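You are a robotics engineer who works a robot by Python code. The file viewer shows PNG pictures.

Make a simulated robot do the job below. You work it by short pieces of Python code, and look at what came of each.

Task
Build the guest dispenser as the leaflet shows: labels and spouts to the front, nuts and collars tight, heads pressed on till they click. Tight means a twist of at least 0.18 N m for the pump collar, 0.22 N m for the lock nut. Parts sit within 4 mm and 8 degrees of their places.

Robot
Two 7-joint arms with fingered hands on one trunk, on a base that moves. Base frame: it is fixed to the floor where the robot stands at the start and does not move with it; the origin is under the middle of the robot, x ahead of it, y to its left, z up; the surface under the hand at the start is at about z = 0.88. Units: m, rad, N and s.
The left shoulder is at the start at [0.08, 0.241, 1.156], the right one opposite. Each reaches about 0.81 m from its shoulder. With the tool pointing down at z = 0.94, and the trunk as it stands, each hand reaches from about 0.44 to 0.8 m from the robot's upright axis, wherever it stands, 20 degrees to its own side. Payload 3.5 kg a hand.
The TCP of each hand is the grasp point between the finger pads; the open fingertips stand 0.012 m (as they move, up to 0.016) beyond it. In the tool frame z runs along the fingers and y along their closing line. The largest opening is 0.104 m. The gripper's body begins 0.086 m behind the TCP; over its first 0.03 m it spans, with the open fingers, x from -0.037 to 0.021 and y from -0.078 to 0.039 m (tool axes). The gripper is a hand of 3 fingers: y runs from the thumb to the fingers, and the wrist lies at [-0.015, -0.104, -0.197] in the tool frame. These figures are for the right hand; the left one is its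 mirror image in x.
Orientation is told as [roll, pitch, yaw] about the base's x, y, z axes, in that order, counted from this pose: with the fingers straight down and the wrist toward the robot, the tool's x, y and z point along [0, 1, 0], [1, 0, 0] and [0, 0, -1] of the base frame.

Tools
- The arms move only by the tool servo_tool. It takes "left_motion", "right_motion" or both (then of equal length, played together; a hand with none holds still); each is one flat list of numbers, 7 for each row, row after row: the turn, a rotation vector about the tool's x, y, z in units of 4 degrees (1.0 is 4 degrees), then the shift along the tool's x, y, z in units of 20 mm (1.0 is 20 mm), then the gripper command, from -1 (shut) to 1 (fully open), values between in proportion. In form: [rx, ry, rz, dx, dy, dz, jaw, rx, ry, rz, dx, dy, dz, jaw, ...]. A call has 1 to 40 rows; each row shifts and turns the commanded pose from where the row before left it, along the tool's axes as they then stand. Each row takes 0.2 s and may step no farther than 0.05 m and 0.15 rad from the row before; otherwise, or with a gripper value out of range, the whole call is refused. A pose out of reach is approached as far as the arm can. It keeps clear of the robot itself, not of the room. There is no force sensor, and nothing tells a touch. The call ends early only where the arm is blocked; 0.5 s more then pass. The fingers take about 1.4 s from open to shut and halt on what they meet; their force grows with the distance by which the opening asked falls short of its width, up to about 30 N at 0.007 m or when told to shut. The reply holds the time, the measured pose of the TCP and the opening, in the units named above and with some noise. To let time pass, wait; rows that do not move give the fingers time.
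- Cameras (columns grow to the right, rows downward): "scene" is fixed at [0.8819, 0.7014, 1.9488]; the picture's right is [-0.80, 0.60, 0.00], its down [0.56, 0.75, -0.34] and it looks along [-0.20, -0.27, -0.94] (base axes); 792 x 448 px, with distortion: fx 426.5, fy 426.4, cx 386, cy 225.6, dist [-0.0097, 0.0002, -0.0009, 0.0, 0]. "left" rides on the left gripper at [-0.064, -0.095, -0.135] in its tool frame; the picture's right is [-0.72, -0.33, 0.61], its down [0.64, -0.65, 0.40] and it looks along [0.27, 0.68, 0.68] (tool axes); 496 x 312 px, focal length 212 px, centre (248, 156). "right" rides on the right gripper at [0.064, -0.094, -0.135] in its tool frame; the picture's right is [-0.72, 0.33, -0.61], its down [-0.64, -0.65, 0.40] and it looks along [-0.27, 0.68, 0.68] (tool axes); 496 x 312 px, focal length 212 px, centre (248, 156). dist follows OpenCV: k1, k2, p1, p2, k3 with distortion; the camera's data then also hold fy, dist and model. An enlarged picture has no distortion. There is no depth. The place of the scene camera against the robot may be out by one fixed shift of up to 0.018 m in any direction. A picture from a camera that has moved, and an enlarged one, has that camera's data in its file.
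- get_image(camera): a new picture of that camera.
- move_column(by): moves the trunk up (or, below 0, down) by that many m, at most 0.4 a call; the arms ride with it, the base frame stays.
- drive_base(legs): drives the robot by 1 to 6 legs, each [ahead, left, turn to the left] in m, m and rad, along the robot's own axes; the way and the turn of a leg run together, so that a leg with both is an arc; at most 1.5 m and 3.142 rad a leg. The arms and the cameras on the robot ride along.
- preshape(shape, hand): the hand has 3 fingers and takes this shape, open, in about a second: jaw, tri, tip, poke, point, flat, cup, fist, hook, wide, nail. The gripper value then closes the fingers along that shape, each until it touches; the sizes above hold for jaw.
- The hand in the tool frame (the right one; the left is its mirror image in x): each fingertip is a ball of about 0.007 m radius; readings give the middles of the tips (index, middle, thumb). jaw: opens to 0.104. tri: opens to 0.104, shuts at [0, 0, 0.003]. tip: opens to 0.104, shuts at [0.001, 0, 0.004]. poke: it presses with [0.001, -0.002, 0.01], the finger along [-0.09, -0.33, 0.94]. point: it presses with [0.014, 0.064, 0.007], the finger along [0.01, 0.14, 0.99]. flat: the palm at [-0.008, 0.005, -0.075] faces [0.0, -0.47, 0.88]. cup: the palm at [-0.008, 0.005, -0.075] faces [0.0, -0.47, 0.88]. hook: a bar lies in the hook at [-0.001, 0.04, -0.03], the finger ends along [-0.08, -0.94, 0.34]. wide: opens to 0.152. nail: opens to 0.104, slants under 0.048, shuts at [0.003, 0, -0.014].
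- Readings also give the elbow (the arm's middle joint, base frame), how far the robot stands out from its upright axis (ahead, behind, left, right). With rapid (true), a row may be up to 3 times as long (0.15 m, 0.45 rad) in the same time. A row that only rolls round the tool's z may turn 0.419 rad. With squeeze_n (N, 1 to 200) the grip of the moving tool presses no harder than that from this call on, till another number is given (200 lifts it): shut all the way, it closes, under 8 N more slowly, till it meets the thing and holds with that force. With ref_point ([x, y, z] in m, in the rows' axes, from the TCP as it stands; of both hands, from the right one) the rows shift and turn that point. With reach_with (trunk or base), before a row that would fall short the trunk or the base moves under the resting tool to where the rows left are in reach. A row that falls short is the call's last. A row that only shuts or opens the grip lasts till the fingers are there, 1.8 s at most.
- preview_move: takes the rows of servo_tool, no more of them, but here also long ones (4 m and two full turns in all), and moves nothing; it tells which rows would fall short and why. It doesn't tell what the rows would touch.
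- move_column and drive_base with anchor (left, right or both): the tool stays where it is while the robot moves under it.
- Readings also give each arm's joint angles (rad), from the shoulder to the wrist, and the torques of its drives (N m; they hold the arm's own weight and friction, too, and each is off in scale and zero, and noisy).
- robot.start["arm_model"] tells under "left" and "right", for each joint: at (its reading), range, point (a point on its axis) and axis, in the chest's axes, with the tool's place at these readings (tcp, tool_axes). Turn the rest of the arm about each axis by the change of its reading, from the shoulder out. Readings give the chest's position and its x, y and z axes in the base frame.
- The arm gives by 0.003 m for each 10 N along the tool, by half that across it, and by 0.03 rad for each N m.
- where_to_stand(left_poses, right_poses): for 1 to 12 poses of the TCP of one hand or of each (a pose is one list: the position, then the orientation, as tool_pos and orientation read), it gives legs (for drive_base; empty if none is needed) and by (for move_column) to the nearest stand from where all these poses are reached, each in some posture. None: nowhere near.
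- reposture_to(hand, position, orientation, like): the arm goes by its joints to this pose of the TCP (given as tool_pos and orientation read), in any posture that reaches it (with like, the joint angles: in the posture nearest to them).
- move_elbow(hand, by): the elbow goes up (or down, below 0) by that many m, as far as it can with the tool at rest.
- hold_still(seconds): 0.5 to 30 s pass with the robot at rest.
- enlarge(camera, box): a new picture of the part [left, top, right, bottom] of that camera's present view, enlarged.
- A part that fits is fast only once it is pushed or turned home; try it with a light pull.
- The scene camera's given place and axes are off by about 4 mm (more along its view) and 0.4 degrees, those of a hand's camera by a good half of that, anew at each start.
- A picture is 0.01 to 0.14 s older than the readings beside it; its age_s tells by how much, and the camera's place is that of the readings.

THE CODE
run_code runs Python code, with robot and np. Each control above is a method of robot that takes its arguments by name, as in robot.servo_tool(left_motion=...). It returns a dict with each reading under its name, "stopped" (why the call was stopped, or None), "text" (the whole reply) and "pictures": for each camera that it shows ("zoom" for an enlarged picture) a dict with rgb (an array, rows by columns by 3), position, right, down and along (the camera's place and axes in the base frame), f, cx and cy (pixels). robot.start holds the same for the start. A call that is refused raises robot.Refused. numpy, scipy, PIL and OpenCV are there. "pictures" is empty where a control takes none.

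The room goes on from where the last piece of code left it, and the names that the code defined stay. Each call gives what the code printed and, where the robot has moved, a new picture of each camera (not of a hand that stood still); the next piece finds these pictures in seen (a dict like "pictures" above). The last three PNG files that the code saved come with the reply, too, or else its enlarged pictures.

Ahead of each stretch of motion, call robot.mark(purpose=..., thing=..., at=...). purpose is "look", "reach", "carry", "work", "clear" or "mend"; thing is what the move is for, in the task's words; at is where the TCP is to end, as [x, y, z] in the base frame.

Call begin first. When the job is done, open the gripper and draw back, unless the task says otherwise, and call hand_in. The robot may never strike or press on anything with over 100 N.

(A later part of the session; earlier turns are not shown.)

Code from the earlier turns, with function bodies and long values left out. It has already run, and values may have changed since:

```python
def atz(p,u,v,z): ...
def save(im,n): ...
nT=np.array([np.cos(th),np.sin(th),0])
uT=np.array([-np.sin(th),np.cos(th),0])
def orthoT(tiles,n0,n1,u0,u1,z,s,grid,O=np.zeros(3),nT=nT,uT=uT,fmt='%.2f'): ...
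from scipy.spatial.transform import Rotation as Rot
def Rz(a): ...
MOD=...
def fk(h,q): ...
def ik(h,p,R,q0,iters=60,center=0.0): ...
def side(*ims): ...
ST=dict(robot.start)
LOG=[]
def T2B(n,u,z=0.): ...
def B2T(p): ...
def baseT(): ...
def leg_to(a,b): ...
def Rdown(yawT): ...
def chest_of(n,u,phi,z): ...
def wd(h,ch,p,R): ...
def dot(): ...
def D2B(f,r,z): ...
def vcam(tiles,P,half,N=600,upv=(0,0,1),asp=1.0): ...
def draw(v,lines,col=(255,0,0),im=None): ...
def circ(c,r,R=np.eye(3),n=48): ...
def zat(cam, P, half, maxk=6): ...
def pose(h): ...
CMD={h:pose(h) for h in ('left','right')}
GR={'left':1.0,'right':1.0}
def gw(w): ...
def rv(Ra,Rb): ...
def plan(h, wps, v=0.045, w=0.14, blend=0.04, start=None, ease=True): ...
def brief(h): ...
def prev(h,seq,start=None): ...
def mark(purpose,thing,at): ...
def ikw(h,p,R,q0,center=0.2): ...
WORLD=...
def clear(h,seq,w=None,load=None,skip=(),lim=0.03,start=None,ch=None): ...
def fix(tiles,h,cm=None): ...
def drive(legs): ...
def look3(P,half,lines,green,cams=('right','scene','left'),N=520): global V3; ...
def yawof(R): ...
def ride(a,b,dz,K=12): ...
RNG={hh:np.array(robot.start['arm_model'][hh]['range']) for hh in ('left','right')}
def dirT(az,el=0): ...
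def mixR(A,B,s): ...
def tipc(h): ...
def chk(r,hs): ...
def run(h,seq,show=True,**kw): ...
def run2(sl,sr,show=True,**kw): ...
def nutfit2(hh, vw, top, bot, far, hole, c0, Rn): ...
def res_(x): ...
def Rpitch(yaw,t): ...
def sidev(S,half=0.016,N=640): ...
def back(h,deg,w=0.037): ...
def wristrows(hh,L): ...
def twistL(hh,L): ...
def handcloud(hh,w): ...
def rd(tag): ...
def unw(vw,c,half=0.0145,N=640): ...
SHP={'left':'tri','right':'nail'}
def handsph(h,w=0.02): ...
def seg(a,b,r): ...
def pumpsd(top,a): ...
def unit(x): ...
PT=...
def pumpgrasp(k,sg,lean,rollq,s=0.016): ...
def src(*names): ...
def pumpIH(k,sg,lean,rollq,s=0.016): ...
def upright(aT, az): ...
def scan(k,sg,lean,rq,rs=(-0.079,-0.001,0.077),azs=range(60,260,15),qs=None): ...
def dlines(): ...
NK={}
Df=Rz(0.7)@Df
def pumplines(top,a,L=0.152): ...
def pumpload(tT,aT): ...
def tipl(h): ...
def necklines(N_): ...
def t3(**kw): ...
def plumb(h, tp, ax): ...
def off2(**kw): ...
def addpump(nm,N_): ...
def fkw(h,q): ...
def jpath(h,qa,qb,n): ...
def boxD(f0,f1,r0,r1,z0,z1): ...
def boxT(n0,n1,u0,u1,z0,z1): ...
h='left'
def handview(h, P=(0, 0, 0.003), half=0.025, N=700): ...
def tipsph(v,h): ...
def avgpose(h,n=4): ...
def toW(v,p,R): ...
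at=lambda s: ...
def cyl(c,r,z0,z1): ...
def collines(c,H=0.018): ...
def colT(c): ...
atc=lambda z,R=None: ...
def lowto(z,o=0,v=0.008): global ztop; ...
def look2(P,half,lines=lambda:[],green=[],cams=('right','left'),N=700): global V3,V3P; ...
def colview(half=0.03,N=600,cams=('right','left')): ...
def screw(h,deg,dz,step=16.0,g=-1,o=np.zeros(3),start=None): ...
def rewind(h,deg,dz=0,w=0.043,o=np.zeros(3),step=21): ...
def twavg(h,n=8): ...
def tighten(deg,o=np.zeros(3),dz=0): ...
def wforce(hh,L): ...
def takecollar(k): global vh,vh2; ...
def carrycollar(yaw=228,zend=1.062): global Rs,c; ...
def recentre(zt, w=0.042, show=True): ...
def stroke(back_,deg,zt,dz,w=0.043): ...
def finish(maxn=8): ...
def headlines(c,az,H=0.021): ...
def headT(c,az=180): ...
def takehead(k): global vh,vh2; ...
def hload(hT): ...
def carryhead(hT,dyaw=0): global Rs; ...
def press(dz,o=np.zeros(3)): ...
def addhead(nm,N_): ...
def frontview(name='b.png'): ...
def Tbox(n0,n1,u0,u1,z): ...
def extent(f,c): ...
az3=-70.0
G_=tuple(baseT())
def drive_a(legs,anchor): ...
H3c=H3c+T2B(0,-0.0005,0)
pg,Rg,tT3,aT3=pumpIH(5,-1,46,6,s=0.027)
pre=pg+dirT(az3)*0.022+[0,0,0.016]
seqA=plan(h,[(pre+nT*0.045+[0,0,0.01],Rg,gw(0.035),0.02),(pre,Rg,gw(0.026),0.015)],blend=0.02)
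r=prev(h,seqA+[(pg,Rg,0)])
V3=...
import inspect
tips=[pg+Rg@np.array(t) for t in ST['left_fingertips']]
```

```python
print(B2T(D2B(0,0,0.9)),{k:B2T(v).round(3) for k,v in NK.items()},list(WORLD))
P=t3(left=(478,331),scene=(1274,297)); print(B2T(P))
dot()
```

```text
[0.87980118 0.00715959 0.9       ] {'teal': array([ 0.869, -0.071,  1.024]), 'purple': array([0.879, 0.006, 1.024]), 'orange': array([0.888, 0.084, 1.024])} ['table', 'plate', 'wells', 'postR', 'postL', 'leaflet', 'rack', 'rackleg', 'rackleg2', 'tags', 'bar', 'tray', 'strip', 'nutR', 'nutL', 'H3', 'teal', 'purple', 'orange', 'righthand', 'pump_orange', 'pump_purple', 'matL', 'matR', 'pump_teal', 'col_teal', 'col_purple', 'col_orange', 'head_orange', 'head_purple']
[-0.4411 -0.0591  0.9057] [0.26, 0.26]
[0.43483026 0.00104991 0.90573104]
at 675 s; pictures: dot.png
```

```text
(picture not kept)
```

```python
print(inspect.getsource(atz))
for z in (0.911,0.909):
    a=atz(V3['left'],479,332,z); b=atz(V3['left'],405,378,z-0.001); c=atz(V3['left'],152,516,z-0.001)
    print(z,B2T(a).round(4),B2T(b).round(4),B2T(c).round(4), np.degrees(np.arctan2(*(B2T(c)-B2T(a))[[1,0]])))
print(B2T(V3['left']['position']),B2T(V3['scene']['position']))
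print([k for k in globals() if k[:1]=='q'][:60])
print(ST['left_joint angles'],RNG['left'].round(2))
# log of left-hand poses at the two earlier head pick-ups
for L in LOG[-75:]:
    R=Rot.from_euler('xyz',L['left_orientation']).as_matrix()
    print(L['time_s'],B2T(np.array(L['left_tool_pos'])).round(3),np.round(L['left_orientation'],2),L['left_grip_width'],np.round(L['left_joint angles'],2),L['chest position'][2])
dot()
```

```text
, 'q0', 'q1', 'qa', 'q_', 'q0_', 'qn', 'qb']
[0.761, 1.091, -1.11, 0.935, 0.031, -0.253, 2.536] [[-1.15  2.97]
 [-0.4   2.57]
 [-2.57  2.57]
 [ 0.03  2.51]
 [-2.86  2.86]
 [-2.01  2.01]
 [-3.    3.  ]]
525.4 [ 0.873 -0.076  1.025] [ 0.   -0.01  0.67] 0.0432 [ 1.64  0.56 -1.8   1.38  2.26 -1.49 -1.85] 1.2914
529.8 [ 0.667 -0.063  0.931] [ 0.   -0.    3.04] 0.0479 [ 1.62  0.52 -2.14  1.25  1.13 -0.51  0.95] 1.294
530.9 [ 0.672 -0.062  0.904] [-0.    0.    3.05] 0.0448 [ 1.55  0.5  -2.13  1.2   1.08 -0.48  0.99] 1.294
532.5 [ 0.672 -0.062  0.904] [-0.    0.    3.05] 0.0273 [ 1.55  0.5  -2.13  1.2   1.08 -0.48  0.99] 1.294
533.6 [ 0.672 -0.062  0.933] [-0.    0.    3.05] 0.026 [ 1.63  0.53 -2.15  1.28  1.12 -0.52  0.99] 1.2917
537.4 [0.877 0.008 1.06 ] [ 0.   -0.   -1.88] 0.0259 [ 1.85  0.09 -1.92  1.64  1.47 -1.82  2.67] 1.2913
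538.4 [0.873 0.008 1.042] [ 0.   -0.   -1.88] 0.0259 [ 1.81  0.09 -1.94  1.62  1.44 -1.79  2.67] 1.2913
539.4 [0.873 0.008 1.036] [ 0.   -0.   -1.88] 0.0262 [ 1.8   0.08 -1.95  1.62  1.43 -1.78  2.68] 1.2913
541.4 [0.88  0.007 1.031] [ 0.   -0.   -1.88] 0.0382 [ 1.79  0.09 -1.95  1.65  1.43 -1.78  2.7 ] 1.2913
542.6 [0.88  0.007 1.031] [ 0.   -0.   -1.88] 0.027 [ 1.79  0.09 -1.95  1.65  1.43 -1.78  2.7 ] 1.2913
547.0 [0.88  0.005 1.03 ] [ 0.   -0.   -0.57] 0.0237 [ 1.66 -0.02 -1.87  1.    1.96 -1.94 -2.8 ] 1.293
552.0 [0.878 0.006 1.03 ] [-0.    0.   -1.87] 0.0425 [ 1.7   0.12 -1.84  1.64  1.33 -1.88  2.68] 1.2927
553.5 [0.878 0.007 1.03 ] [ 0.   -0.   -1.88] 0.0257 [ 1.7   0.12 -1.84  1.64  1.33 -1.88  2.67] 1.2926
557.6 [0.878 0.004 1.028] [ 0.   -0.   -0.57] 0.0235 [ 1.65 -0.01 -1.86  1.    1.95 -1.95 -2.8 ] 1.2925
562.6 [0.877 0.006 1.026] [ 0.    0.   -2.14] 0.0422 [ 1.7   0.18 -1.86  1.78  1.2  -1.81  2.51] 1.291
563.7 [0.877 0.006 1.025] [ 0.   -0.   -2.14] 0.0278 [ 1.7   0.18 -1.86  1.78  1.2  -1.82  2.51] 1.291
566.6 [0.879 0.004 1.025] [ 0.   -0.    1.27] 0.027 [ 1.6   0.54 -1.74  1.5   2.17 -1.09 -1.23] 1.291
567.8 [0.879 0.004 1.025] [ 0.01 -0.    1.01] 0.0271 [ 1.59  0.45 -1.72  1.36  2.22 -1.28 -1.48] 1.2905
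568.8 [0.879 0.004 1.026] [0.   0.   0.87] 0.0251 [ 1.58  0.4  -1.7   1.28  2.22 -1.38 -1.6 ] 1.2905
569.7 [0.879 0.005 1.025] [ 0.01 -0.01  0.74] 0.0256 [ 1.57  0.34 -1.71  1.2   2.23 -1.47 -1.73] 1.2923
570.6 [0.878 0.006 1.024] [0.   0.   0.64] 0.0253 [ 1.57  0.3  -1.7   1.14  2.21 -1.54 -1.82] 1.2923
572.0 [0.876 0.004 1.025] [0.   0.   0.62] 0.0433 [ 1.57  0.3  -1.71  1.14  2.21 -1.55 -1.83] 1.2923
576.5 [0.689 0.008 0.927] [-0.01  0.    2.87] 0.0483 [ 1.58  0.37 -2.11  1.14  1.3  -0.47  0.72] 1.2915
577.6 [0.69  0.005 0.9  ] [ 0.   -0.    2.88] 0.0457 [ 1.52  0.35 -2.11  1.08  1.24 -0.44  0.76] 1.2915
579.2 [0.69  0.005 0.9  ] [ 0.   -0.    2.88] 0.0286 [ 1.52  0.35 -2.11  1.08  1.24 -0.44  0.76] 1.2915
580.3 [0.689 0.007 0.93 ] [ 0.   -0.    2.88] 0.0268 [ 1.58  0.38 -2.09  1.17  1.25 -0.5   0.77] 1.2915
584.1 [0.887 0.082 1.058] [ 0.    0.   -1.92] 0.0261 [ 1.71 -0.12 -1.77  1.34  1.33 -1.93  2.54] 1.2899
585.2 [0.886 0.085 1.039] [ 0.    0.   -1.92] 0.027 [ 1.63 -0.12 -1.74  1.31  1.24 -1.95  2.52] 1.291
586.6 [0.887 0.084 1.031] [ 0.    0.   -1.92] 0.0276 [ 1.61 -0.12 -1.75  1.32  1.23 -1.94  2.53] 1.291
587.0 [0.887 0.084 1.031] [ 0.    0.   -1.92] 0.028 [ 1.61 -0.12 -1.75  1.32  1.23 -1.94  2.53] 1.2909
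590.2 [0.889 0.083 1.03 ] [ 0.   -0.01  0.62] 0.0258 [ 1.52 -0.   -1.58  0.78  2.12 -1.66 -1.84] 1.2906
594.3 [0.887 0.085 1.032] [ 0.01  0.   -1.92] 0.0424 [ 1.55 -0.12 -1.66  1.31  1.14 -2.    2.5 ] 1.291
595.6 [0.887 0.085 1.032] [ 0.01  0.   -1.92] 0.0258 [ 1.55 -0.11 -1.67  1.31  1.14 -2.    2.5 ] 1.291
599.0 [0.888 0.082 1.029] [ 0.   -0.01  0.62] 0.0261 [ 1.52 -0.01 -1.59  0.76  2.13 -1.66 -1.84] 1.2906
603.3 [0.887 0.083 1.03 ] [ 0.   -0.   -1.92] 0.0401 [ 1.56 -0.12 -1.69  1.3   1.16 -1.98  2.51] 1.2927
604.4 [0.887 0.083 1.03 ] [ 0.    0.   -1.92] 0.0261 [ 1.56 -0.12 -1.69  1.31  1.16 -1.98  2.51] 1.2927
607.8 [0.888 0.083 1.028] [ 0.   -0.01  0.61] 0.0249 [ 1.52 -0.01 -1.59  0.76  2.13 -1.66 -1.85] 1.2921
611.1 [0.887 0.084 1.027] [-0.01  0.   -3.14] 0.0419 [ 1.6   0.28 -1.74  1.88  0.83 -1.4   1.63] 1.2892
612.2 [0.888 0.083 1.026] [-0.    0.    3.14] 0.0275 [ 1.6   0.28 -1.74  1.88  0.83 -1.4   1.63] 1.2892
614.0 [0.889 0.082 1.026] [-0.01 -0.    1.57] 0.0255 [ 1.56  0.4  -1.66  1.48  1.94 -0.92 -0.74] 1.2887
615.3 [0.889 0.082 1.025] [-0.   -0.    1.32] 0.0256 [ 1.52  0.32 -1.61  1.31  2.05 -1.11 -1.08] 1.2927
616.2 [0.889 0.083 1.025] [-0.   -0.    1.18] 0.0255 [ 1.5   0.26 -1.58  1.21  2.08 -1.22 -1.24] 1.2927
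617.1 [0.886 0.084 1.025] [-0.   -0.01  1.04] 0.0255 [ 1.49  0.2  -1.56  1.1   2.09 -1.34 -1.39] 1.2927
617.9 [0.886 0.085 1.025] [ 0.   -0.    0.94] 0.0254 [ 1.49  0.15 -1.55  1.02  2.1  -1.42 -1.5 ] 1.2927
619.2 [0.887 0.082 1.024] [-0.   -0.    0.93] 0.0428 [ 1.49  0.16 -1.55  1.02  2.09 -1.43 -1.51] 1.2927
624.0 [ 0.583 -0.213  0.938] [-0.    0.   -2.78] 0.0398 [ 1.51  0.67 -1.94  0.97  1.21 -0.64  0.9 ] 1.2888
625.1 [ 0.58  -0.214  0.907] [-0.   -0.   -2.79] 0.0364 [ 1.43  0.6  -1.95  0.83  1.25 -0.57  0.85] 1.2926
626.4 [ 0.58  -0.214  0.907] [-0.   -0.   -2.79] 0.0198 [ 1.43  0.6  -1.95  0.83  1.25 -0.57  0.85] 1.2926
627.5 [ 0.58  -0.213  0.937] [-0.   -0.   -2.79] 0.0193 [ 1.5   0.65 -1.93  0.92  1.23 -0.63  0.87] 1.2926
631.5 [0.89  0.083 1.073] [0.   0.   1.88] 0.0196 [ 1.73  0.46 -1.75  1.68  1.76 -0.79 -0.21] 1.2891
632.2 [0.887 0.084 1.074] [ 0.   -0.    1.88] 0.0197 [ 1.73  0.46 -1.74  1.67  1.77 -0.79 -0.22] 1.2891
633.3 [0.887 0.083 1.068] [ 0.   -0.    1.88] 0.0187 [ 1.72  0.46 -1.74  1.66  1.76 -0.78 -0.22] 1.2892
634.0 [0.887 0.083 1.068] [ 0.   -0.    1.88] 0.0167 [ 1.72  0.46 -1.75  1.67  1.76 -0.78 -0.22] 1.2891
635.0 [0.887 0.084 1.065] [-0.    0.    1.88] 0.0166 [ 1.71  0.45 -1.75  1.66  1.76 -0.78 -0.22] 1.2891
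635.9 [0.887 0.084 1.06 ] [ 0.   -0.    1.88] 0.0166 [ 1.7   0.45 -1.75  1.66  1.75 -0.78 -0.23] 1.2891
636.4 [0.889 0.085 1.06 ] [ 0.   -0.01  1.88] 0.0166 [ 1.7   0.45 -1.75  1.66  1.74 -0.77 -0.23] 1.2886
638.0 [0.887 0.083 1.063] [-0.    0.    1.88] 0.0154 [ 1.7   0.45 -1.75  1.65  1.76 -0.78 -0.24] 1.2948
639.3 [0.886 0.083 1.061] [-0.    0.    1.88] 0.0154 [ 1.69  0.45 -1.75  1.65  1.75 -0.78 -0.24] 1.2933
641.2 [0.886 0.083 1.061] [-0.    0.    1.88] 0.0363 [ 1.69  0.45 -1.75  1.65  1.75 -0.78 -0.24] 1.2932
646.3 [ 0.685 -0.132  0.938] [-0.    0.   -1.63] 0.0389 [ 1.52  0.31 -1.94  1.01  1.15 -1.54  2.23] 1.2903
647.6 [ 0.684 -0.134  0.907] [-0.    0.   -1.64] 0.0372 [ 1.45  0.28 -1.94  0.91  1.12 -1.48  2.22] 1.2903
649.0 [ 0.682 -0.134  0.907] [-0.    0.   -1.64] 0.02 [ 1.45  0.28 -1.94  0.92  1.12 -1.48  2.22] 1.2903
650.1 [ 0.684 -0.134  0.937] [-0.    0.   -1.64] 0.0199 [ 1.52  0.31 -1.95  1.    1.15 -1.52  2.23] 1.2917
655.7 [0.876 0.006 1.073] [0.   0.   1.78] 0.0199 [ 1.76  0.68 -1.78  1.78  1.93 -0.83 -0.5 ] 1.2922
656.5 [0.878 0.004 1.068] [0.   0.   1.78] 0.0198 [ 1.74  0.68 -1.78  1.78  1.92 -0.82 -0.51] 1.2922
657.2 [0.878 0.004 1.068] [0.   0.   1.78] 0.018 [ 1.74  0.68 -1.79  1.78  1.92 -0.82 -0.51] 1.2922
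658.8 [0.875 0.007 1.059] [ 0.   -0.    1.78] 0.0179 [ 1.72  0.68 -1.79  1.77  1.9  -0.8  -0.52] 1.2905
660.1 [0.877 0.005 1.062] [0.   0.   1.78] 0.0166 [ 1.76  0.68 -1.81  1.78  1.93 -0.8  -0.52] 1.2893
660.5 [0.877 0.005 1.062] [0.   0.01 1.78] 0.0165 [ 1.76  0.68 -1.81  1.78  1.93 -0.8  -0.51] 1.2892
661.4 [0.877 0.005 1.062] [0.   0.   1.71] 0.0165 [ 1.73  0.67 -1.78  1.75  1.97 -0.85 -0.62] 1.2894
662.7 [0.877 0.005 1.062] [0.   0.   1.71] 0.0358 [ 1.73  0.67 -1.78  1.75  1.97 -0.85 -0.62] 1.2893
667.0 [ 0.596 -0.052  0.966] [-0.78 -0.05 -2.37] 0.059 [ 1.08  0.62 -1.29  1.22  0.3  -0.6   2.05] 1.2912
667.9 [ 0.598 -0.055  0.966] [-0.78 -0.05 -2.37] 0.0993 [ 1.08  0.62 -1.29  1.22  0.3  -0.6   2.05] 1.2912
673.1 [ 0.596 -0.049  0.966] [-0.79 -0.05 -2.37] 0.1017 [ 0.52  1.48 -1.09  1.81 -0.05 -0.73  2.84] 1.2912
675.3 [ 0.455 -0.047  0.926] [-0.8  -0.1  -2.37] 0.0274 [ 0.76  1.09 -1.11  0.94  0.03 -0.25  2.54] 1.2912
at 675 s; pictures: dot.png
```

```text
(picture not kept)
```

```python
for z in (0.911,0.909):
    a=atz(V3['left'],479,332,z); b=atz(V3['left'],405,378,z-0.001); c=atz(V3['left'],152,516,z-0.001)
    print(z,B2T(a).round(4),B2T(b).round(4),B2T(c).round(4), np.degrees(np.arctan2(*(B2T(c)-B2T(a))[[1,0]])))
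print(B2T(V3['left']['position']).round(3),B2T(V3['scene']['position']).round(3))
im=robot.get_image(camera='scene')['pictures']['scene']
from PIL import Image
Image.fromarray(im['rgb']).resize((1584,896),Image.LANCZOS).save('a.png')
for n_,u_ in [(0.78,-0.28),(0.78,-0.36),(0.72,-0.4),(0.78,-0.2)]:
    print(n_,u_,WORLD['matL'](T2B(n_,u_,0.90)[None]))
```

```text
0.911 [ 0.4405 -0.0011  0.911 ] [ 0.4446 -0.0132  0.91  ] [ 0.457  -0.0502  0.91  ] -71.39504757764145
0.909 [ 4.386e-01 -3.000e-04  9.090e-01] [ 0.4428 -0.0125  0.908 ] [ 0.4553 -0.0501  0.908 ] -71.38306903446193
[ 0.576 -0.061  1.052] [1.082 0.265 1.955]
0.78 -0.28 [0.02410394]
0.78 -0.36 [0.10090094]
0.72 -0.4 [0.14035669]
0.78 -0.2 [0.01345362]
at 675 s; pictures: a.png
```

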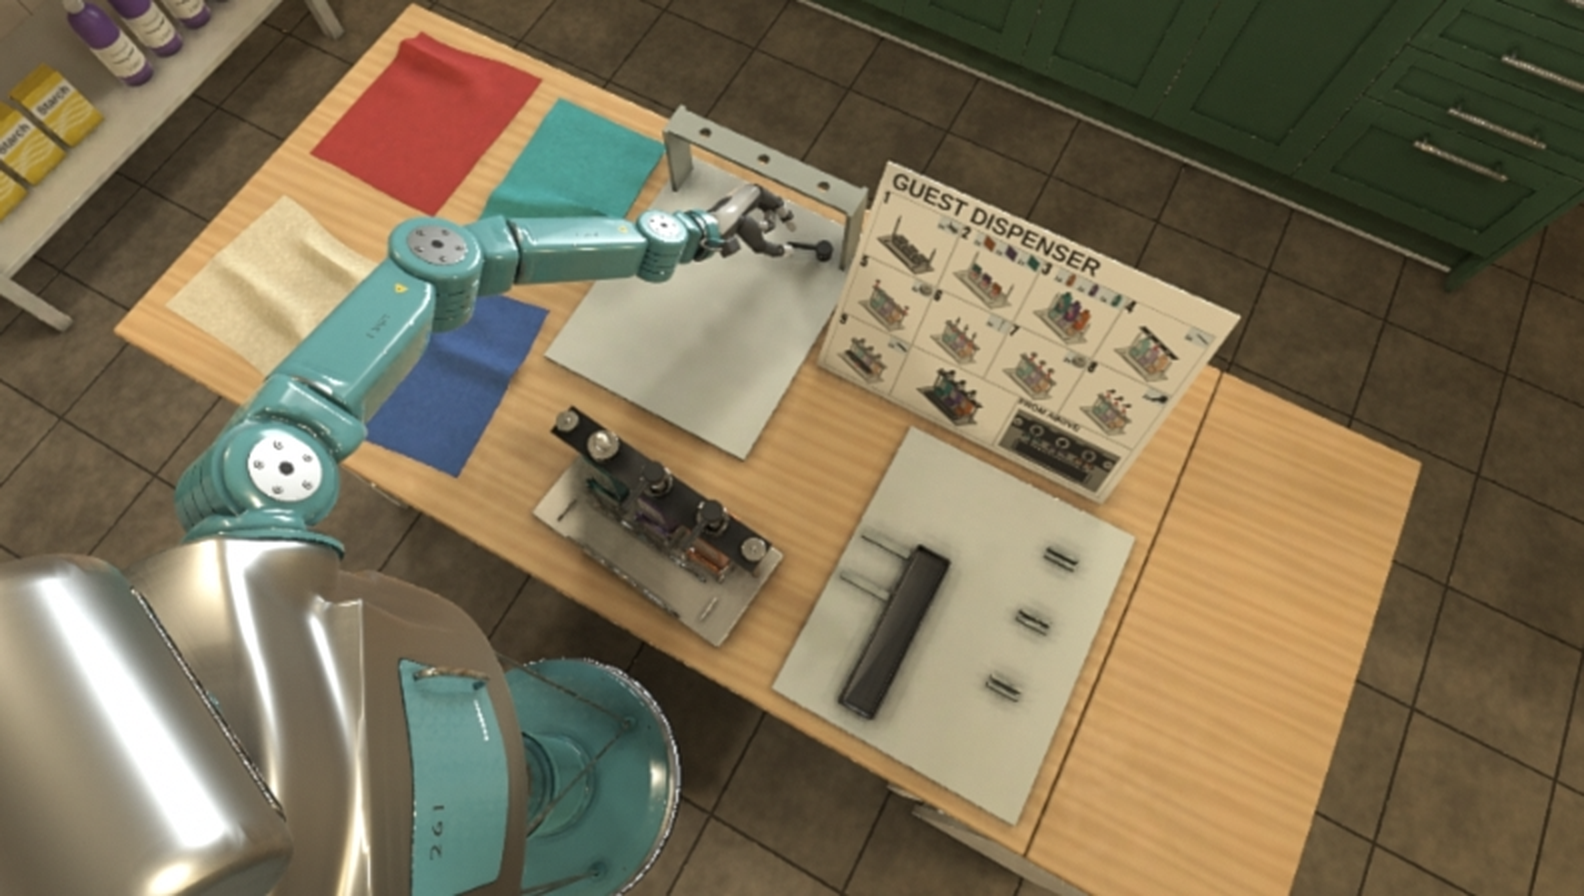

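```python
H3c=T2B(0.4395,-0.0005,0.910); az3=-71.0
d3=dirT(az3)
PT[5]=(H3c-[0,0,0.0045],H3c-[0,0,0.0045]+d3*0.054)
pg,Rg,topI,aI=pumpIH(5,-1,46,6,s=0.026)
print(B2T(pg).round(4),yawof(Rg))
hI=Rg.T@(H3c-pg); dI=Rg.T@d3; zI=Rg.T@np.array([0,0,1.])
load3=np.array([np.r_[hI-zI*0.0105,0.013]]+[np.r_[hI-zI*0.0045+dI*s,0.005] for s in (0.02,0.035,0.05)])
chG=chest_of(G_[0],G_[1],G_[2],1.29)
q=np.array(ST['left_joint angles'])
def ikc(ch,p,R,q0,center=0.2):
    q,e=ik(h,ch[1].T@(p-ch[0]),ch[1].T@R,q0,iters=150,center=center); return q,e,B2T(ch[0]+ch[1]@fk(h,q)[2][3])
out=T2B(0.60,-0.055,0.945)
q1,e,el=ikw(h,out,Rg,q); print('out',q1.round(2),e,el.round(2))
for n_,u_ in [(0.735,-0.22),(0.72,-0.22),(0.70,-0.225)]:
  for azs in (-30,-40,-50,-60):
    Rs_=Rz(azs-az3)@Rg; c=T2B(n_,u_,0.911); p=c-Rs_@hI
    q2,e,el=ikc(chG,p,Rs_,q1)
    Rt=Rdown(azs+90); q3,e3,el3=ikc(chG,c-[0,0,0.0035],Rt,np.array([1.5,0.7,-1.9,1.2,1.9,-0.6,-0.8]))
    S=handsph(h,0.01); P=p+S[:,:3]@Rs_.T
    dm=min((f(P)-S[:,3]).min() for k,f in WORLD.items() if k not in('table','matL','H3','righthand'))
    print(n_,u_,azs,q2.round(2),np.round(e,4),'clear',round(dm,3),'| top',q3.round(2),np.round(e3,4),round(wd(h,chG,c,Rt),3))
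dot()
```

```text
[ 0.4469 -0.0224  0.9069] 19.000000000000007
out [ 1.2   0.18  0.85  0.47 -0.91 -1.98  2.88] 0.365943763202428 [ 0.87 -0.04  1.18]
0.735 -0.22 -30 [ 1.55 -0.14  1.91  1.23 -1.93 -1.98  2.97] 0.2661 clear 0.062 | top [ 1.09  0.61 -0.94  0.64  1.69 -1.58 -1.88] 0.0 0.567
0.735 -0.22 -40 [ 1.45 -0.21  1.77  1.19 -1.91 -1.98  2.97] 0.236 clear 0.059 | top [ 1.19  0.47 -0.95  0.36  1.6  -1.69 -2.14] 0.0 0.58
0.735 -0.22 -50 [ 1.28 -0.31  1.55  1.21 -1.83 -1.98  2.97] 0.2067 clear 0.064 | top [ 1.18  0.44 -0.84  0.38  1.43 -1.78 -2.26] 0.0102 0.59
0.735 -0.22 -60 [ 1.22 -0.33  1.42  1.12 -1.82 -1.98  2.97] 0.183 clear 0.071 | top [ 1.17  0.46 -0.88  0.46  1.4  -1.86 -2.35] 0.0215 0.598
0.72 -0.22 -30 [ 1.55 -0.11  1.9   1.19 -1.92 -1.98  2.97] 0.2748 clear 0.047 | top [ 1.21  0.44 -0.88  0.25  1.58 -1.62 -2.08] 0.0 0.582
0.72 -0.22 -40 [ 1.49 -0.18  1.8   1.11 -1.94 -1.98  2.97] 0.2507 clear 0.044 | top [ 1.12  0.51 -0.75  0.51  1.44 -1.73 -2.07] 0.018 0.594
0.72 -0.22 -50 [ 1.39 -0.23  1.65  1.07 -1.9  -1.98  2.97] 0.2199 clear 0.049 | top [ 1.17  0.48 -0.88  0.46  1.47 -1.79 -2.21] 0.0272 0.604
0.72 -0.22 -60 [ 1.23 -0.31  1.41  1.09 -1.81 -1.98  2.97] 0.1913 clear 0.056 | top [ 1.21  0.47 -0.99  0.46  1.5  -1.84 -2.34] 0.0349 0.613
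0.7 -0.225 -30 [ 1.55 -0.08  1.9   1.14 -1.9  -1.98  2.97] 0.2853 clear 0.028 | top [ 1.27  0.4  -0.82  0.12  1.48 -1.64 -2.15] 0.0198 0.601
0.7 -0.225 -40 [ 1.49 -0.14  1.78  1.06 -1.91 -1.98  2.97] 0.2609 clear 0.023 | top [ 1.28  0.39 -0.96  0.13  1.55 -1.71 -2.26] 0.0306 0.613
0.7 -0.225 -50 [ 1.17 -0.37  1.28  1.28 -1.6  -1.98  2.97] 0.2343 clear 0.029 | top [ 1.3   0.37 -1.06  0.14  1.58 -1.77 -2.39] 0.0392 0.623
0.7 -0.225 -60 [ 1.17 -0.34  1.29  1.13 -1.71 -1.98  2.97] 0.203 clear 0.036 | top [ 1.31  0.36 -1.14  0.16  1.58 -1.81 -2.51] 0.045 0.632
at 675 s; pictures: dot.png
```

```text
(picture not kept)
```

```python
PT[5]=(H3c-[0,0,0.0045]+d3*0.054,H3c-[0,0,0.0045])
pg,Rg,topI,aI=pumpIH(5,-1,46,6,s=0.029)
print(B2T(pg).round(4),yawof(Rg),np.degrees(np.linalg.norm(rv(Rg,CMD[h][1]))))
hI=Rg.T@(H3c-pg); dI=Rg.T@d3; zI=Rg.T@np.array([0,0,1.])
load3=np.array([np.r_[hI-zI*0.0105,0.013]]+[np.r_[hI-zI*0.0045+dI*s,0.005] for s in (0.02,0.035,0.05)])
q1,e,el=ikw(h,out,Rg,q); print('out',q1.round(2),e,el.round(2))
for n_,u_ in [(0.745,-0.235),(0.735,-0.20),(0.72,-0.22)]:
  for azs in (-20,-30,-40,-50):
    Rs_=Rz(azs-az3)@Rg; c=T2B(n_,u_,0.911); p=c-Rs_@hI
    q2,e,el=ikc(chG,p,Rs_,q1)
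    Rt=Rdown(azs+90); q3,e3,el3=ikc(chG,c-[0,0,0.0035],Rt,np.array([1.5,0.7,-1.9,1.2,1.9,-0.6,-0.8]))
    S=handsph(h,0.01); P=p+S[:,:3]@Rs_.T
    dm=min((f(P)-S[:,3]).min() for k,f in WORLD.items() if k not in('table','matL','H3','righthand'))
    print(n_,u_,azs,q2.round(2),np.round(e,4),el.round(2),'clear',round(dm,3),'| top',q3.round(2),np.round(e3,4),round(wd(h,chG,c,Rt),3))
print(B2T(chG[0]+chG[1]@MOD[h]['pt'][1]),G_)
t=robot.enlarge(camera='scene',box=[230,80,440,280])['pictures']['zoom']
save(orthoT([fix(t,'scene')],0.55,0.95,-0.40,0.10,0.89,0.0005,0.05),'a.png')
```

```text
[ 0.4487 -0.0268  0.9069] 199.0 1.1004935707065022
out [-0.26  1.05 -0.02  1.78 -0.05 -0.69  2.26] 7.279251065957595e-07 [ 0.91 -0.38  1.14]
0.745 -0.235 -20 [-0.05  0.08 -0.09  1.92 -0.81 -1.18  1.99] 0.0 [ 1.21 -0.3   0.99] clear -0.0 | top [ 0.98  0.77 -0.92  0.91  1.77 -1.44 -1.65] 0.0 0.545
0.745 -0.235 -30 [-0.11  0.16 -0.03  1.97 -0.62 -1.03  1.86] 0.0 [ 1.21 -0.34  0.99] clear 0.02 | top [ 1.05  0.69 -0.95  0.76  1.74 -1.56 -1.85] 0.0 0.559
0.745 -0.235 -40 [-0.16  0.26  0.02  1.99 -0.39 -0.89  1.72] 0.0 [ 1.22 -0.37  1.  ] clear 0.043 | top [ 1.12  0.59 -0.98  0.59  1.68 -1.67 -2.05] 0.0 0.571
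0.745 -0.235 -50 [-0.19  0.4   0.04  1.97 -0.15 -0.76  1.6 ] 0.0 [ 1.21 -0.41  1.01] clear 0.067 | top [ 1.21  0.46 -1.    0.31  1.58 -1.76 -2.32] 0.0 0.581
0.735 -0.2 -20 [ 0.03  0.05 -0.17  1.84 -0.86 -1.23  2.03] 0.0 [ 1.19 -0.29  0.99] clear -0.014 | top [ 1.03  0.67 -0.92  0.83  1.72 -1.43 -1.63] 0.0 0.553
0.735 -0.2 -30 [-0.03  0.13 -0.12  1.91 -0.69 -1.08  1.9 ] 0.0 [ 1.2  -0.32  0.99] clear -0.008 | top [ 1.1   0.57 -0.94  0.65  1.69 -1.56 -1.85] 0.0 0.567
0.735 -0.2 -40 [-0.08  0.23 -0.07  1.94 -0.48 -0.94  1.77] 0.0 [ 1.2  -0.35  0.99] clear 0.008 | top [ 1.19  0.44 -0.94  0.36  1.59 -1.67 -2.11] 0.0 0.58
0.735 -0.2 -50 [-0.1   0.36 -0.05  1.93 -0.24 -0.81  1.64] 0.0 [ 1.19 -0.39  1.01] clear 0.031 | top [ 1.18  0.42 -0.85  0.41  1.45 -1.77 -2.21] 0.0114 0.591
0.72 -0.22 -20 [ 0.05  0.07 -0.11  1.83 -0.81 -1.19  2.  ] 0.0 [ 1.18 -0.29  0.99] clear -0.003 | top [ 1.07  0.62 -0.89  0.64  1.69 -1.5  -1.75] 0.0 0.567
0.72 -0.22 -30 [-0.01  0.16 -0.06  1.88 -0.63 -1.04  1.87] 0.0 [ 1.19 -0.32  0.99] clear 0.008 | top [ 1.21  0.44 -0.88  0.25  1.58 -1.62 -2.08] 0.0 0.582
0.72 -0.22 -40 [-0.06  0.26 -0.02  1.9  -0.41 -0.91  1.73] 0.0 [ 1.19 -0.36  1.  ] clear 0.027 | top [ 1.12  0.51 -0.75  0.51  1.44 -1.73 -2.07] 0.018 0.594
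0.72 -0.22 -50 [-0.08  0.4  -0.01  1.89 -0.16 -0.78  1.61] 0.0 [ 1.18 -0.4   1.01] clear 0.05 | top [ 1.17  0.48 -0.88  0.46  1.47 -1.79 -2.21] 0.0272 0.604
[ 1.20737524 -0.28288843  1.28871018] (np.float64(1.3270397819639028), np.float64(-0.06979904788173831), np.float64(-199.08024017636185))
Traceback (most recent call last):
  File "code302", line 17, in <module>
    save(orthoT([fix(t,'scene')],0.55,0.95,-0.40,0.10,0.89,0.0005,0.05),'a.png')
                 ~~~^^^^^^^^^^^
  File "code35", line 9, in fix
    p,R=CMD[h] if cm is None else cm; out=[]
        ~~~^^^
KeyError: 'scene'
at 675 s; pictures: 3935_zoom.png
```

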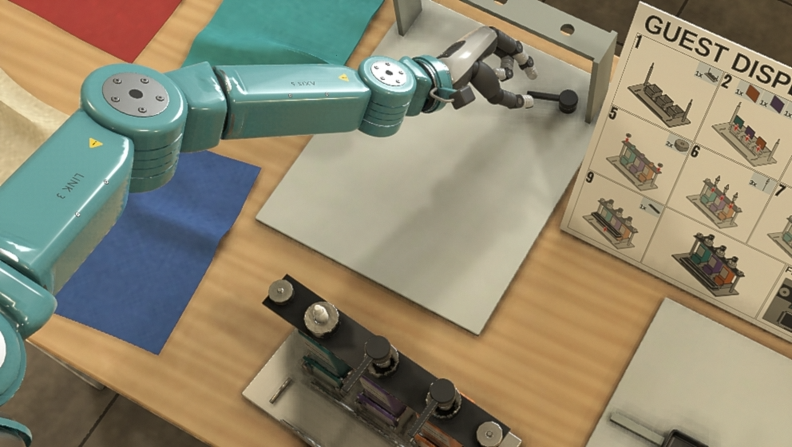

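```python
mc=T2B(0.771,-0.26,0.89)
look2(mc,0.08,green=[np.array([T2B(0.771,-0.1,0.89),mc,T2B(0.65,-0.26,0.89)])]+headlines(T2B(0.75,-0.236,0.911),-30),cams=('scene',),N=600)
CMD[h]=avgpose(h)
seqIn=plan(h,[(pg+[0,0,0.002]-dirT(az3+180)*0.002,Rg,gw(0.026),0.012),(pg,Rg,gw(0.026),0.006)],blend=0.005)
out=T2B(0.605,-0.055,0.935)
seqOut=plan(h,[(pg+[0,0,0.006],Rg,-1,0.006),(T2B(0.50,-0.045,0.917),Rg,-1,0.025),(out,Rg,-1)],start=(pg,Rg),blend=0.02)
clear(h,seqIn,skip=('H3',)); clear(h,seqOut,w=0.01,load=load3,skip=('H3',),start=(pg,Rg))
r=prev(h,seqIn+seqOut)
```

```text
clear: {'table': (13, 3, 'z0.00'), 'rack': (13, 1, 'z-0.09'), 'matL': (5, 3, 'z0.00')} wrist dist 0.55..0.56 rows 3
clear: {'table': (6, 1, 'load'), 'rack': (20, 1, 'z-0.10'), 'rackleg': (14, 1, 'load'), 'matL': (-2, 1, 'load')} wrist dist 0.41..0.56 rows 8
11 rows: every row is in reach
left fingertips at the last pose, as now bent (base frame): [[0.559, 0.19, 0.934], [0.605, 0.175, 0.96], [0.586, 0.215, 0.931]]
at 675 s; pictures: scene, a.png
```

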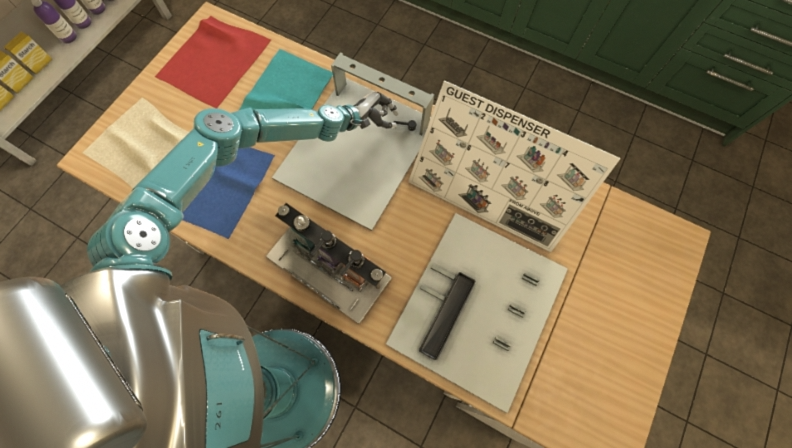

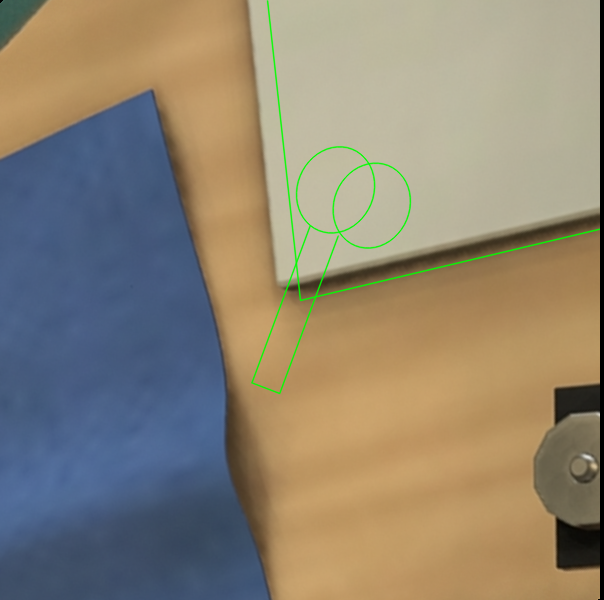

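```python
mark('reach','head',pg)
run(h,seqIn)
print(B2T(pose(h)[0]).round(4),ST['left_fingertips'])
look3(H3c+d3*0.02,0.04,lambda:headlines(H3c,az3)+tipl(h),[],cams=('left','scene'),N=760)
```

```text
t 676.5 left T [ 0.4478 -0.0276  0.9055] D [-0.4248 -0.086   0.9055] oriT [ -45.9   -6.2 -161. ] w 0.0271 | err mm [-0.9 -0.8 -1.4] deg [-0.25  0.11  0.03] 
   q [0.805, 0.956, -1.098, 0.733, -0.005, -0.168, 2.498] tq [10.07, 12.89, 4.65, -0.22, 0.01, 0.04, -0.02] el [ 0.83 -0.24  1.15] chest z 1.2912 stopped: None
[ 0.4478 -0.0276  0.9055] [[0.0, 0.0195, 0.0037], [0.0084, -0.0039, -0.0471], [0.0004, -0.0208, 0.0031]]
at 676 s; pictures: scene, left, a.png
```

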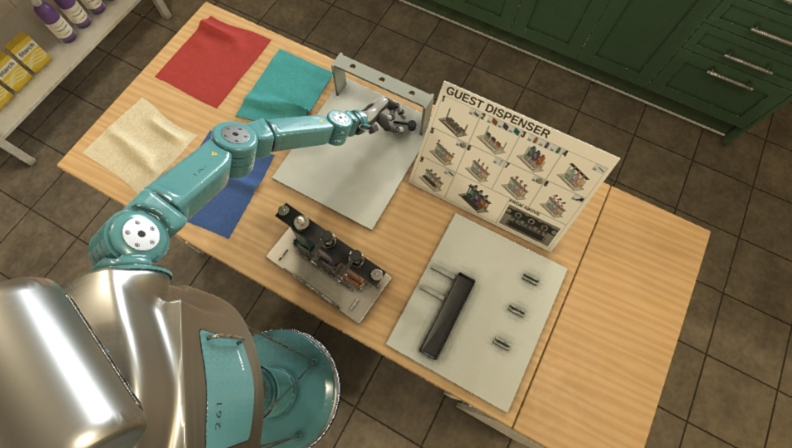

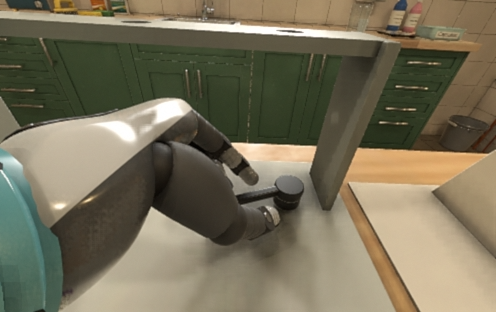

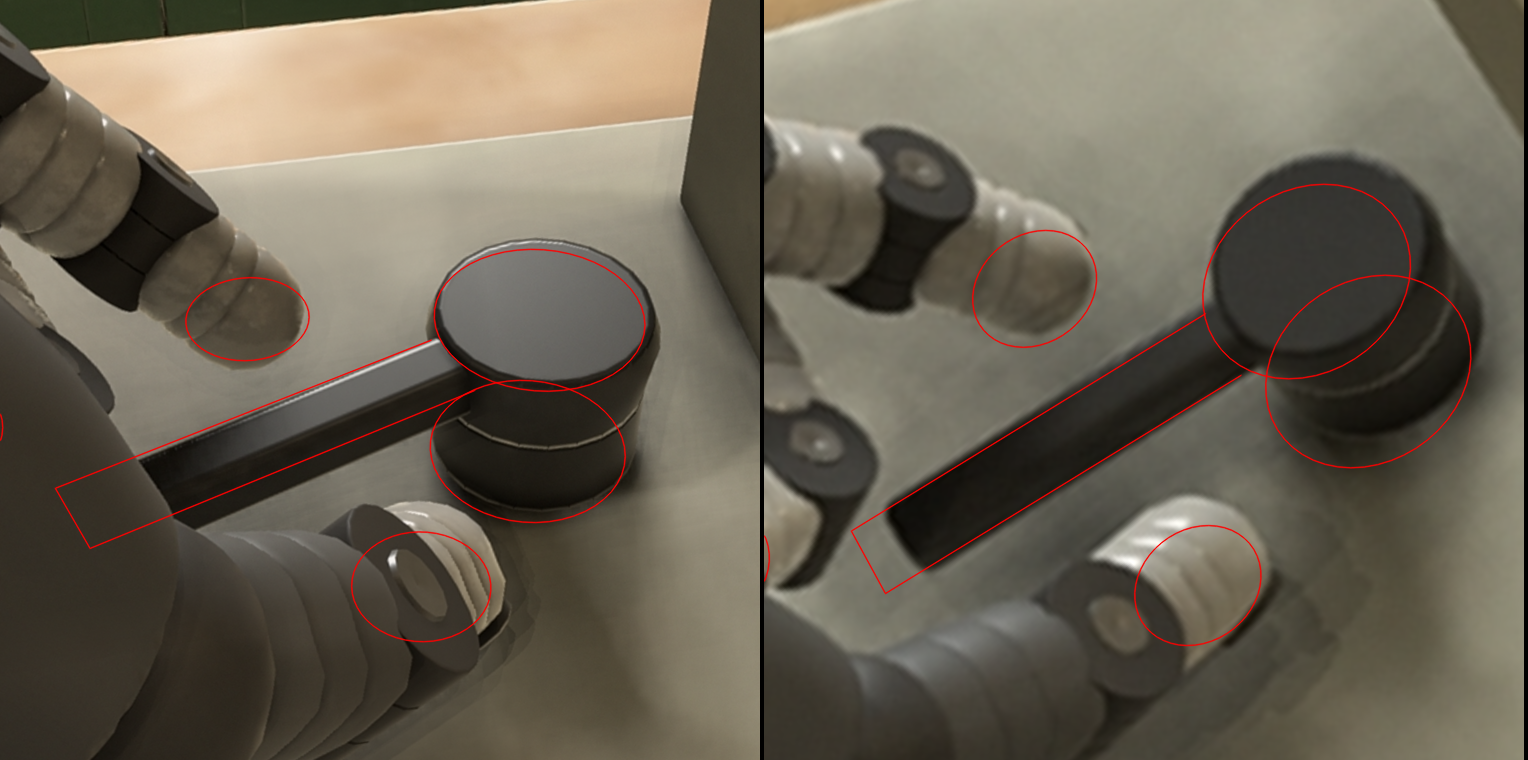

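```python
p,R=CMD[h]
run(h,[(p+[0,0,0.0013],R,gw(0.018)),(p+[0,0,0.0013],R,-1)],squeeze_n=12); print(ST['left_fingertips'])
hT3=hI.copy()
def head3lines():
    p,R=pose(h); c=p+R@hI; return headlines(c,np.degrees(np.arctan2((R@dI)@uT,(R@dI)@nT)))
v1=handview(h,P=hI*0.6,half=0.04)
mark('carry','head',T2B(0.75,-0.245,0.907))
p,R=CMD[h]; run(h,plan(h,[(p+[0,0,0.006]+nT*0.004,R,None,0.006)])); print(ST['left_fingertips'])
v2=handview(h,P=hI*0.6,half=0.04)
LI=[(l-pg)@Rg for l in headlines(H3c,az3)]
save(side(draw(v1,LI),draw(v2,LI)),'a.png')
```

```text
t 678.5 left T [ 0.4478 -0.0285  0.9061] D [-0.4247 -0.0869  0.9061] oriT [ -45.8   -6.4 -160.8] w 0.0041 | err mm [-0.9 -1.7 -2.1] deg [-0.37  0.15  0.21] 
   q [0.808, 0.958, -1.105, 0.731, 0.002, -0.166, 2.494] tq [9.81, 11.55, 4.99, -0.25, -0.1, -0.01, 0.0] el [ 0.83 -0.24  1.15] chest z 1.2912 stopped: None
[[-0.0029, 0.0069, 0.0043], [0.0091, -0.0038, -0.0532], [0.0014, -0.011, 0.0017]]
t 679.5 left T [ 0.4515 -0.0269  0.9131] D [-0.4212 -0.085   0.9131] oriT [ -45.8   -6.4 -160.8] w 0.0042 | err mm [-1.2 -0.2 -1.1] deg [-0.37  0.15  0.21] 
   q [0.798, 1.0, -1.108, 0.813, 0.019, -0.211, 2.494] tq [9.24, 12.91, 5.45, -0.24, -0.15, 0.03, 0.0] el [ 0.83 -0.25  1.16] chest z 1.2912 stopped: None
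[[-0.0041, 0.0068, 0.0037], [0.0091, -0.0033, -0.0591], [-0.0001, -0.01, 0.0019]]
at 679 s; pictures: scene, left, a.png
```

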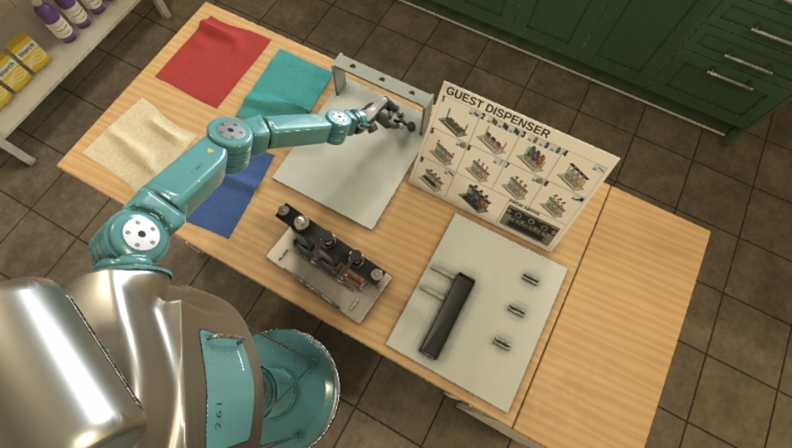

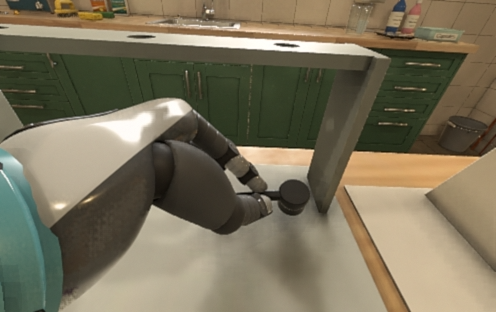

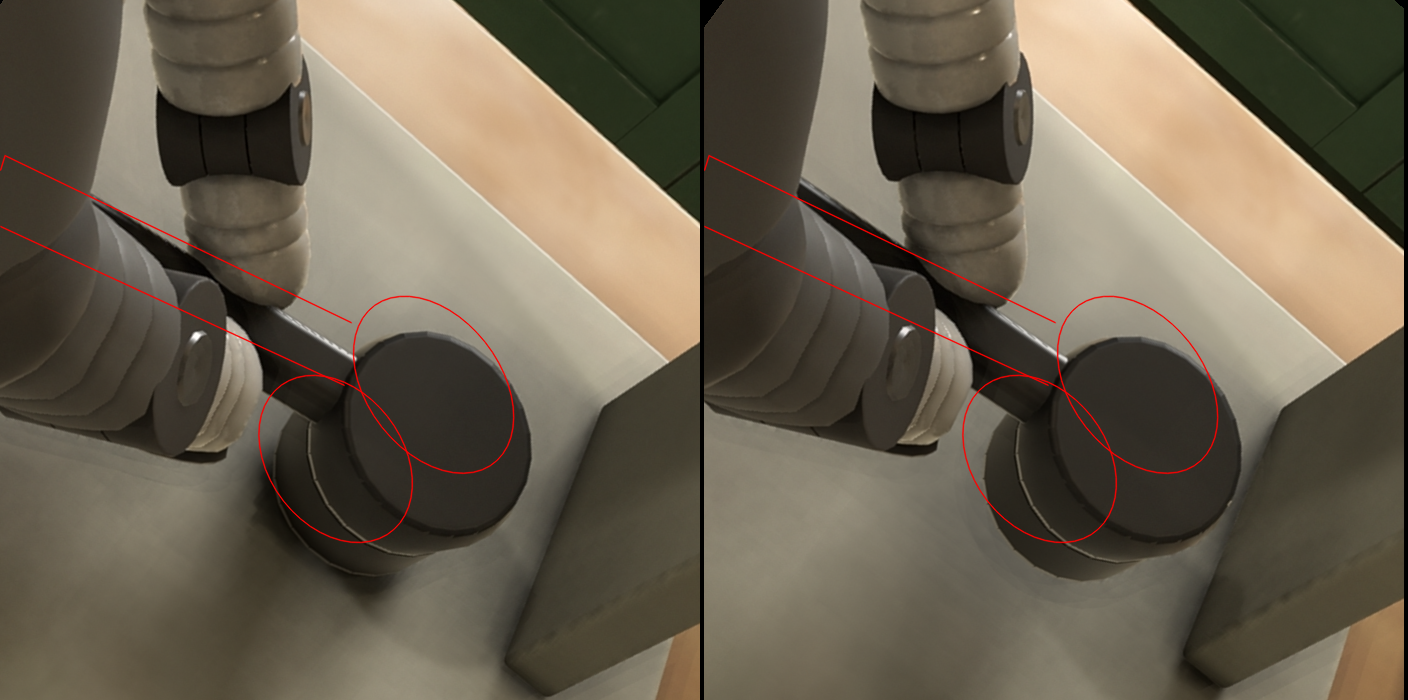

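```python
p,R=CMD[h]
out=T2B(0.615,-0.06,0.928)
seqOut=plan(h,[(T2B(0.50,-0.045,0.918),Rg,-1,0.025),(out,Rg,-1)],blend=0.02)
clear(h,seqOut,w=0.01,load=load3,skip=('H3',)); r=prev(h,seqOut)
assert 'every row is in reach' in r['text']
run(h,seqOut,squeeze_n=9); print(ST['left_fingertips']); WORLD.pop('H3',None)
v3=handview(h,P=hI*0.6,half=0.04)
save(side(draw(v2,LI),draw(v3,LI)),'a.png')
b=baseT(); ride(b,(G_[0],G_[1],b[2]+((G_[2]-b[2]+180)%360-180)),0)
```

```text
clear: {'table': (12, 1, 'load'), 'rack': (20, 1, 'z-0.09'), 'rackleg': (14, 1, 'load'), 'bar': (24, 7, 'z-0.20'), 'nutL': (30, 7, 'z-0.20'), 'matL': (4, 1, 'load')} wrist dist 0.41..0.55 rows 7
7 rows: every row is in reach
left fingertips at the last pose, as now bent (base frame): [[0.575, 0.199, 0.928], [0.622, 0.168, 0.961], [0.589, 0.207, 0.925]]
t 681.4 left T [ 0.6134 -0.0592  0.9289] D [-0.2566 -0.0977  0.9289] oriT [ -46.    -6.4 -160.8] w 0.0041 | err mm [-1.6  0.8  0.9] deg [-0.24  0.27  0.19] 
   q [-0.147, 1.295, -0.412, 1.787, -0.258, -0.749, 2.775] tq [4.5, 15.85, 7.22, 1.05, -0.83, -0.21, 0.05] el [ 0.87 -0.38  1.19] chest z 1.2929 stopped: None
[[-0.0022, 0.0073, 0.0042], [0.0093, -0.0018, -0.059], [-0.0017, -0.0109, 0.0029]]
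{('left', 'table'): (np.float64(0.036), np.float64(0.0)), ('left', 'postL'): (np.float64(0.037), np.float64(0.0)), ('left', 'bar'): (np.float64(0.024), np.float64(0.0)), ('left', 'nutL'): (np.float64(0.03), np.float64(0.0)), ('left', 'teal'): (np.float64(0.055), np.float64(0.0)), ('left', 'matL'): (np.float64(0.028), np.float64(0.0)), ('left', 'pump_teal'): (np.float64(0.068), np.float64(0.0)), ('left', 'col_teal'): (np.float64(0.062), np.float64(0.0)), ('right', 'righthand'): (np.float64(-0.104), np.float64(1.0))}
at 681 s; pictures: scene, left, a.png
```

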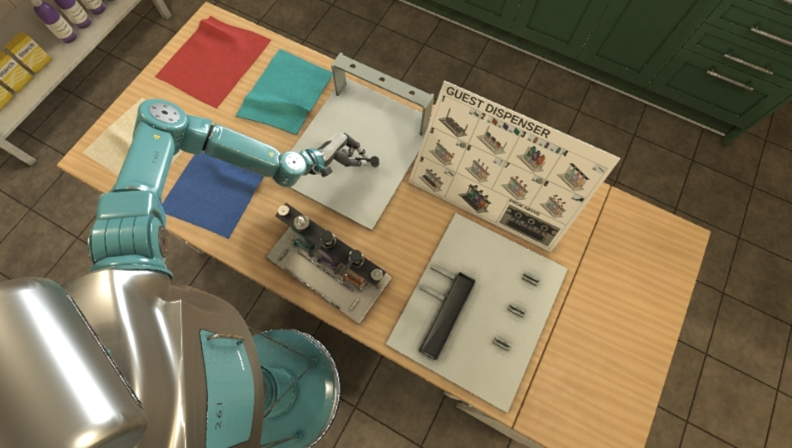

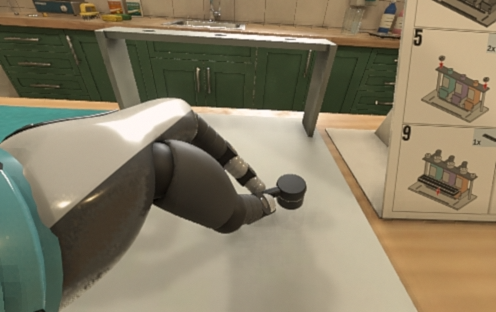

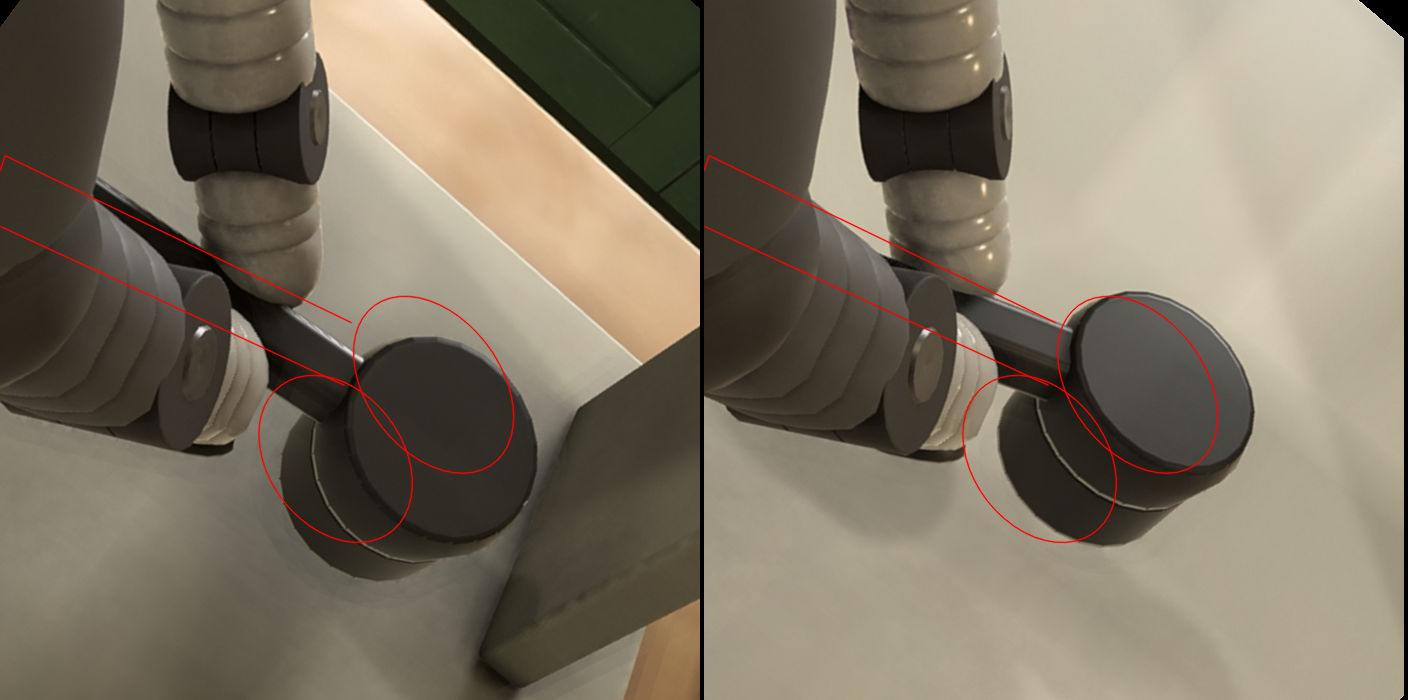

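```python
p,R=CMD[h]
run(h,plan(h,[(p+[0,0,0.035],R,None,0.02)]),show=False)
lg=leg_to(baseT(),G_); print(lg)
drive([lg]); brief(h); print(ST['left_fingertips'])
CMD[h]=avgpose(h); CMD['right']=avgpose('right')
v4=handview(h,P=hI*0.6,half=0.04)
save(side(draw(v3,LI),draw(v4,LI)),'a.png')
```

```text
[-0.00889076009099493, -0.015879510014954374, 0.5421853071795867]
base [ 1.32500e+00 -7.40000e-02 -1.99309e+02] None
t 684.6 left T [ 0.718  -0.4108  0.9636] D [-0.1108 -0.4343  0.9636] oriT [ -46.    -6.3 -130.2] w 0.0039 | err mm [-0.   4.8  0.6] deg [-0.29  0.09  0.01] 
   q [-0.302, 1.36, -0.22, 1.878, -0.164, -0.775, 2.726] tq [4.86, 14.31, 7.26, 0.81, -0.75, -0.13, 0.01] el [ 1.11 -0.56  1.22] chest z 1.2929 stopped: None
[[-0.0022, 0.0073, 0.0042], [0.0093, -0.0018, -0.059], [-0.001, -0.0108, 0.0025]]
at 685 s; pictures: scene, right, left, a.png
```

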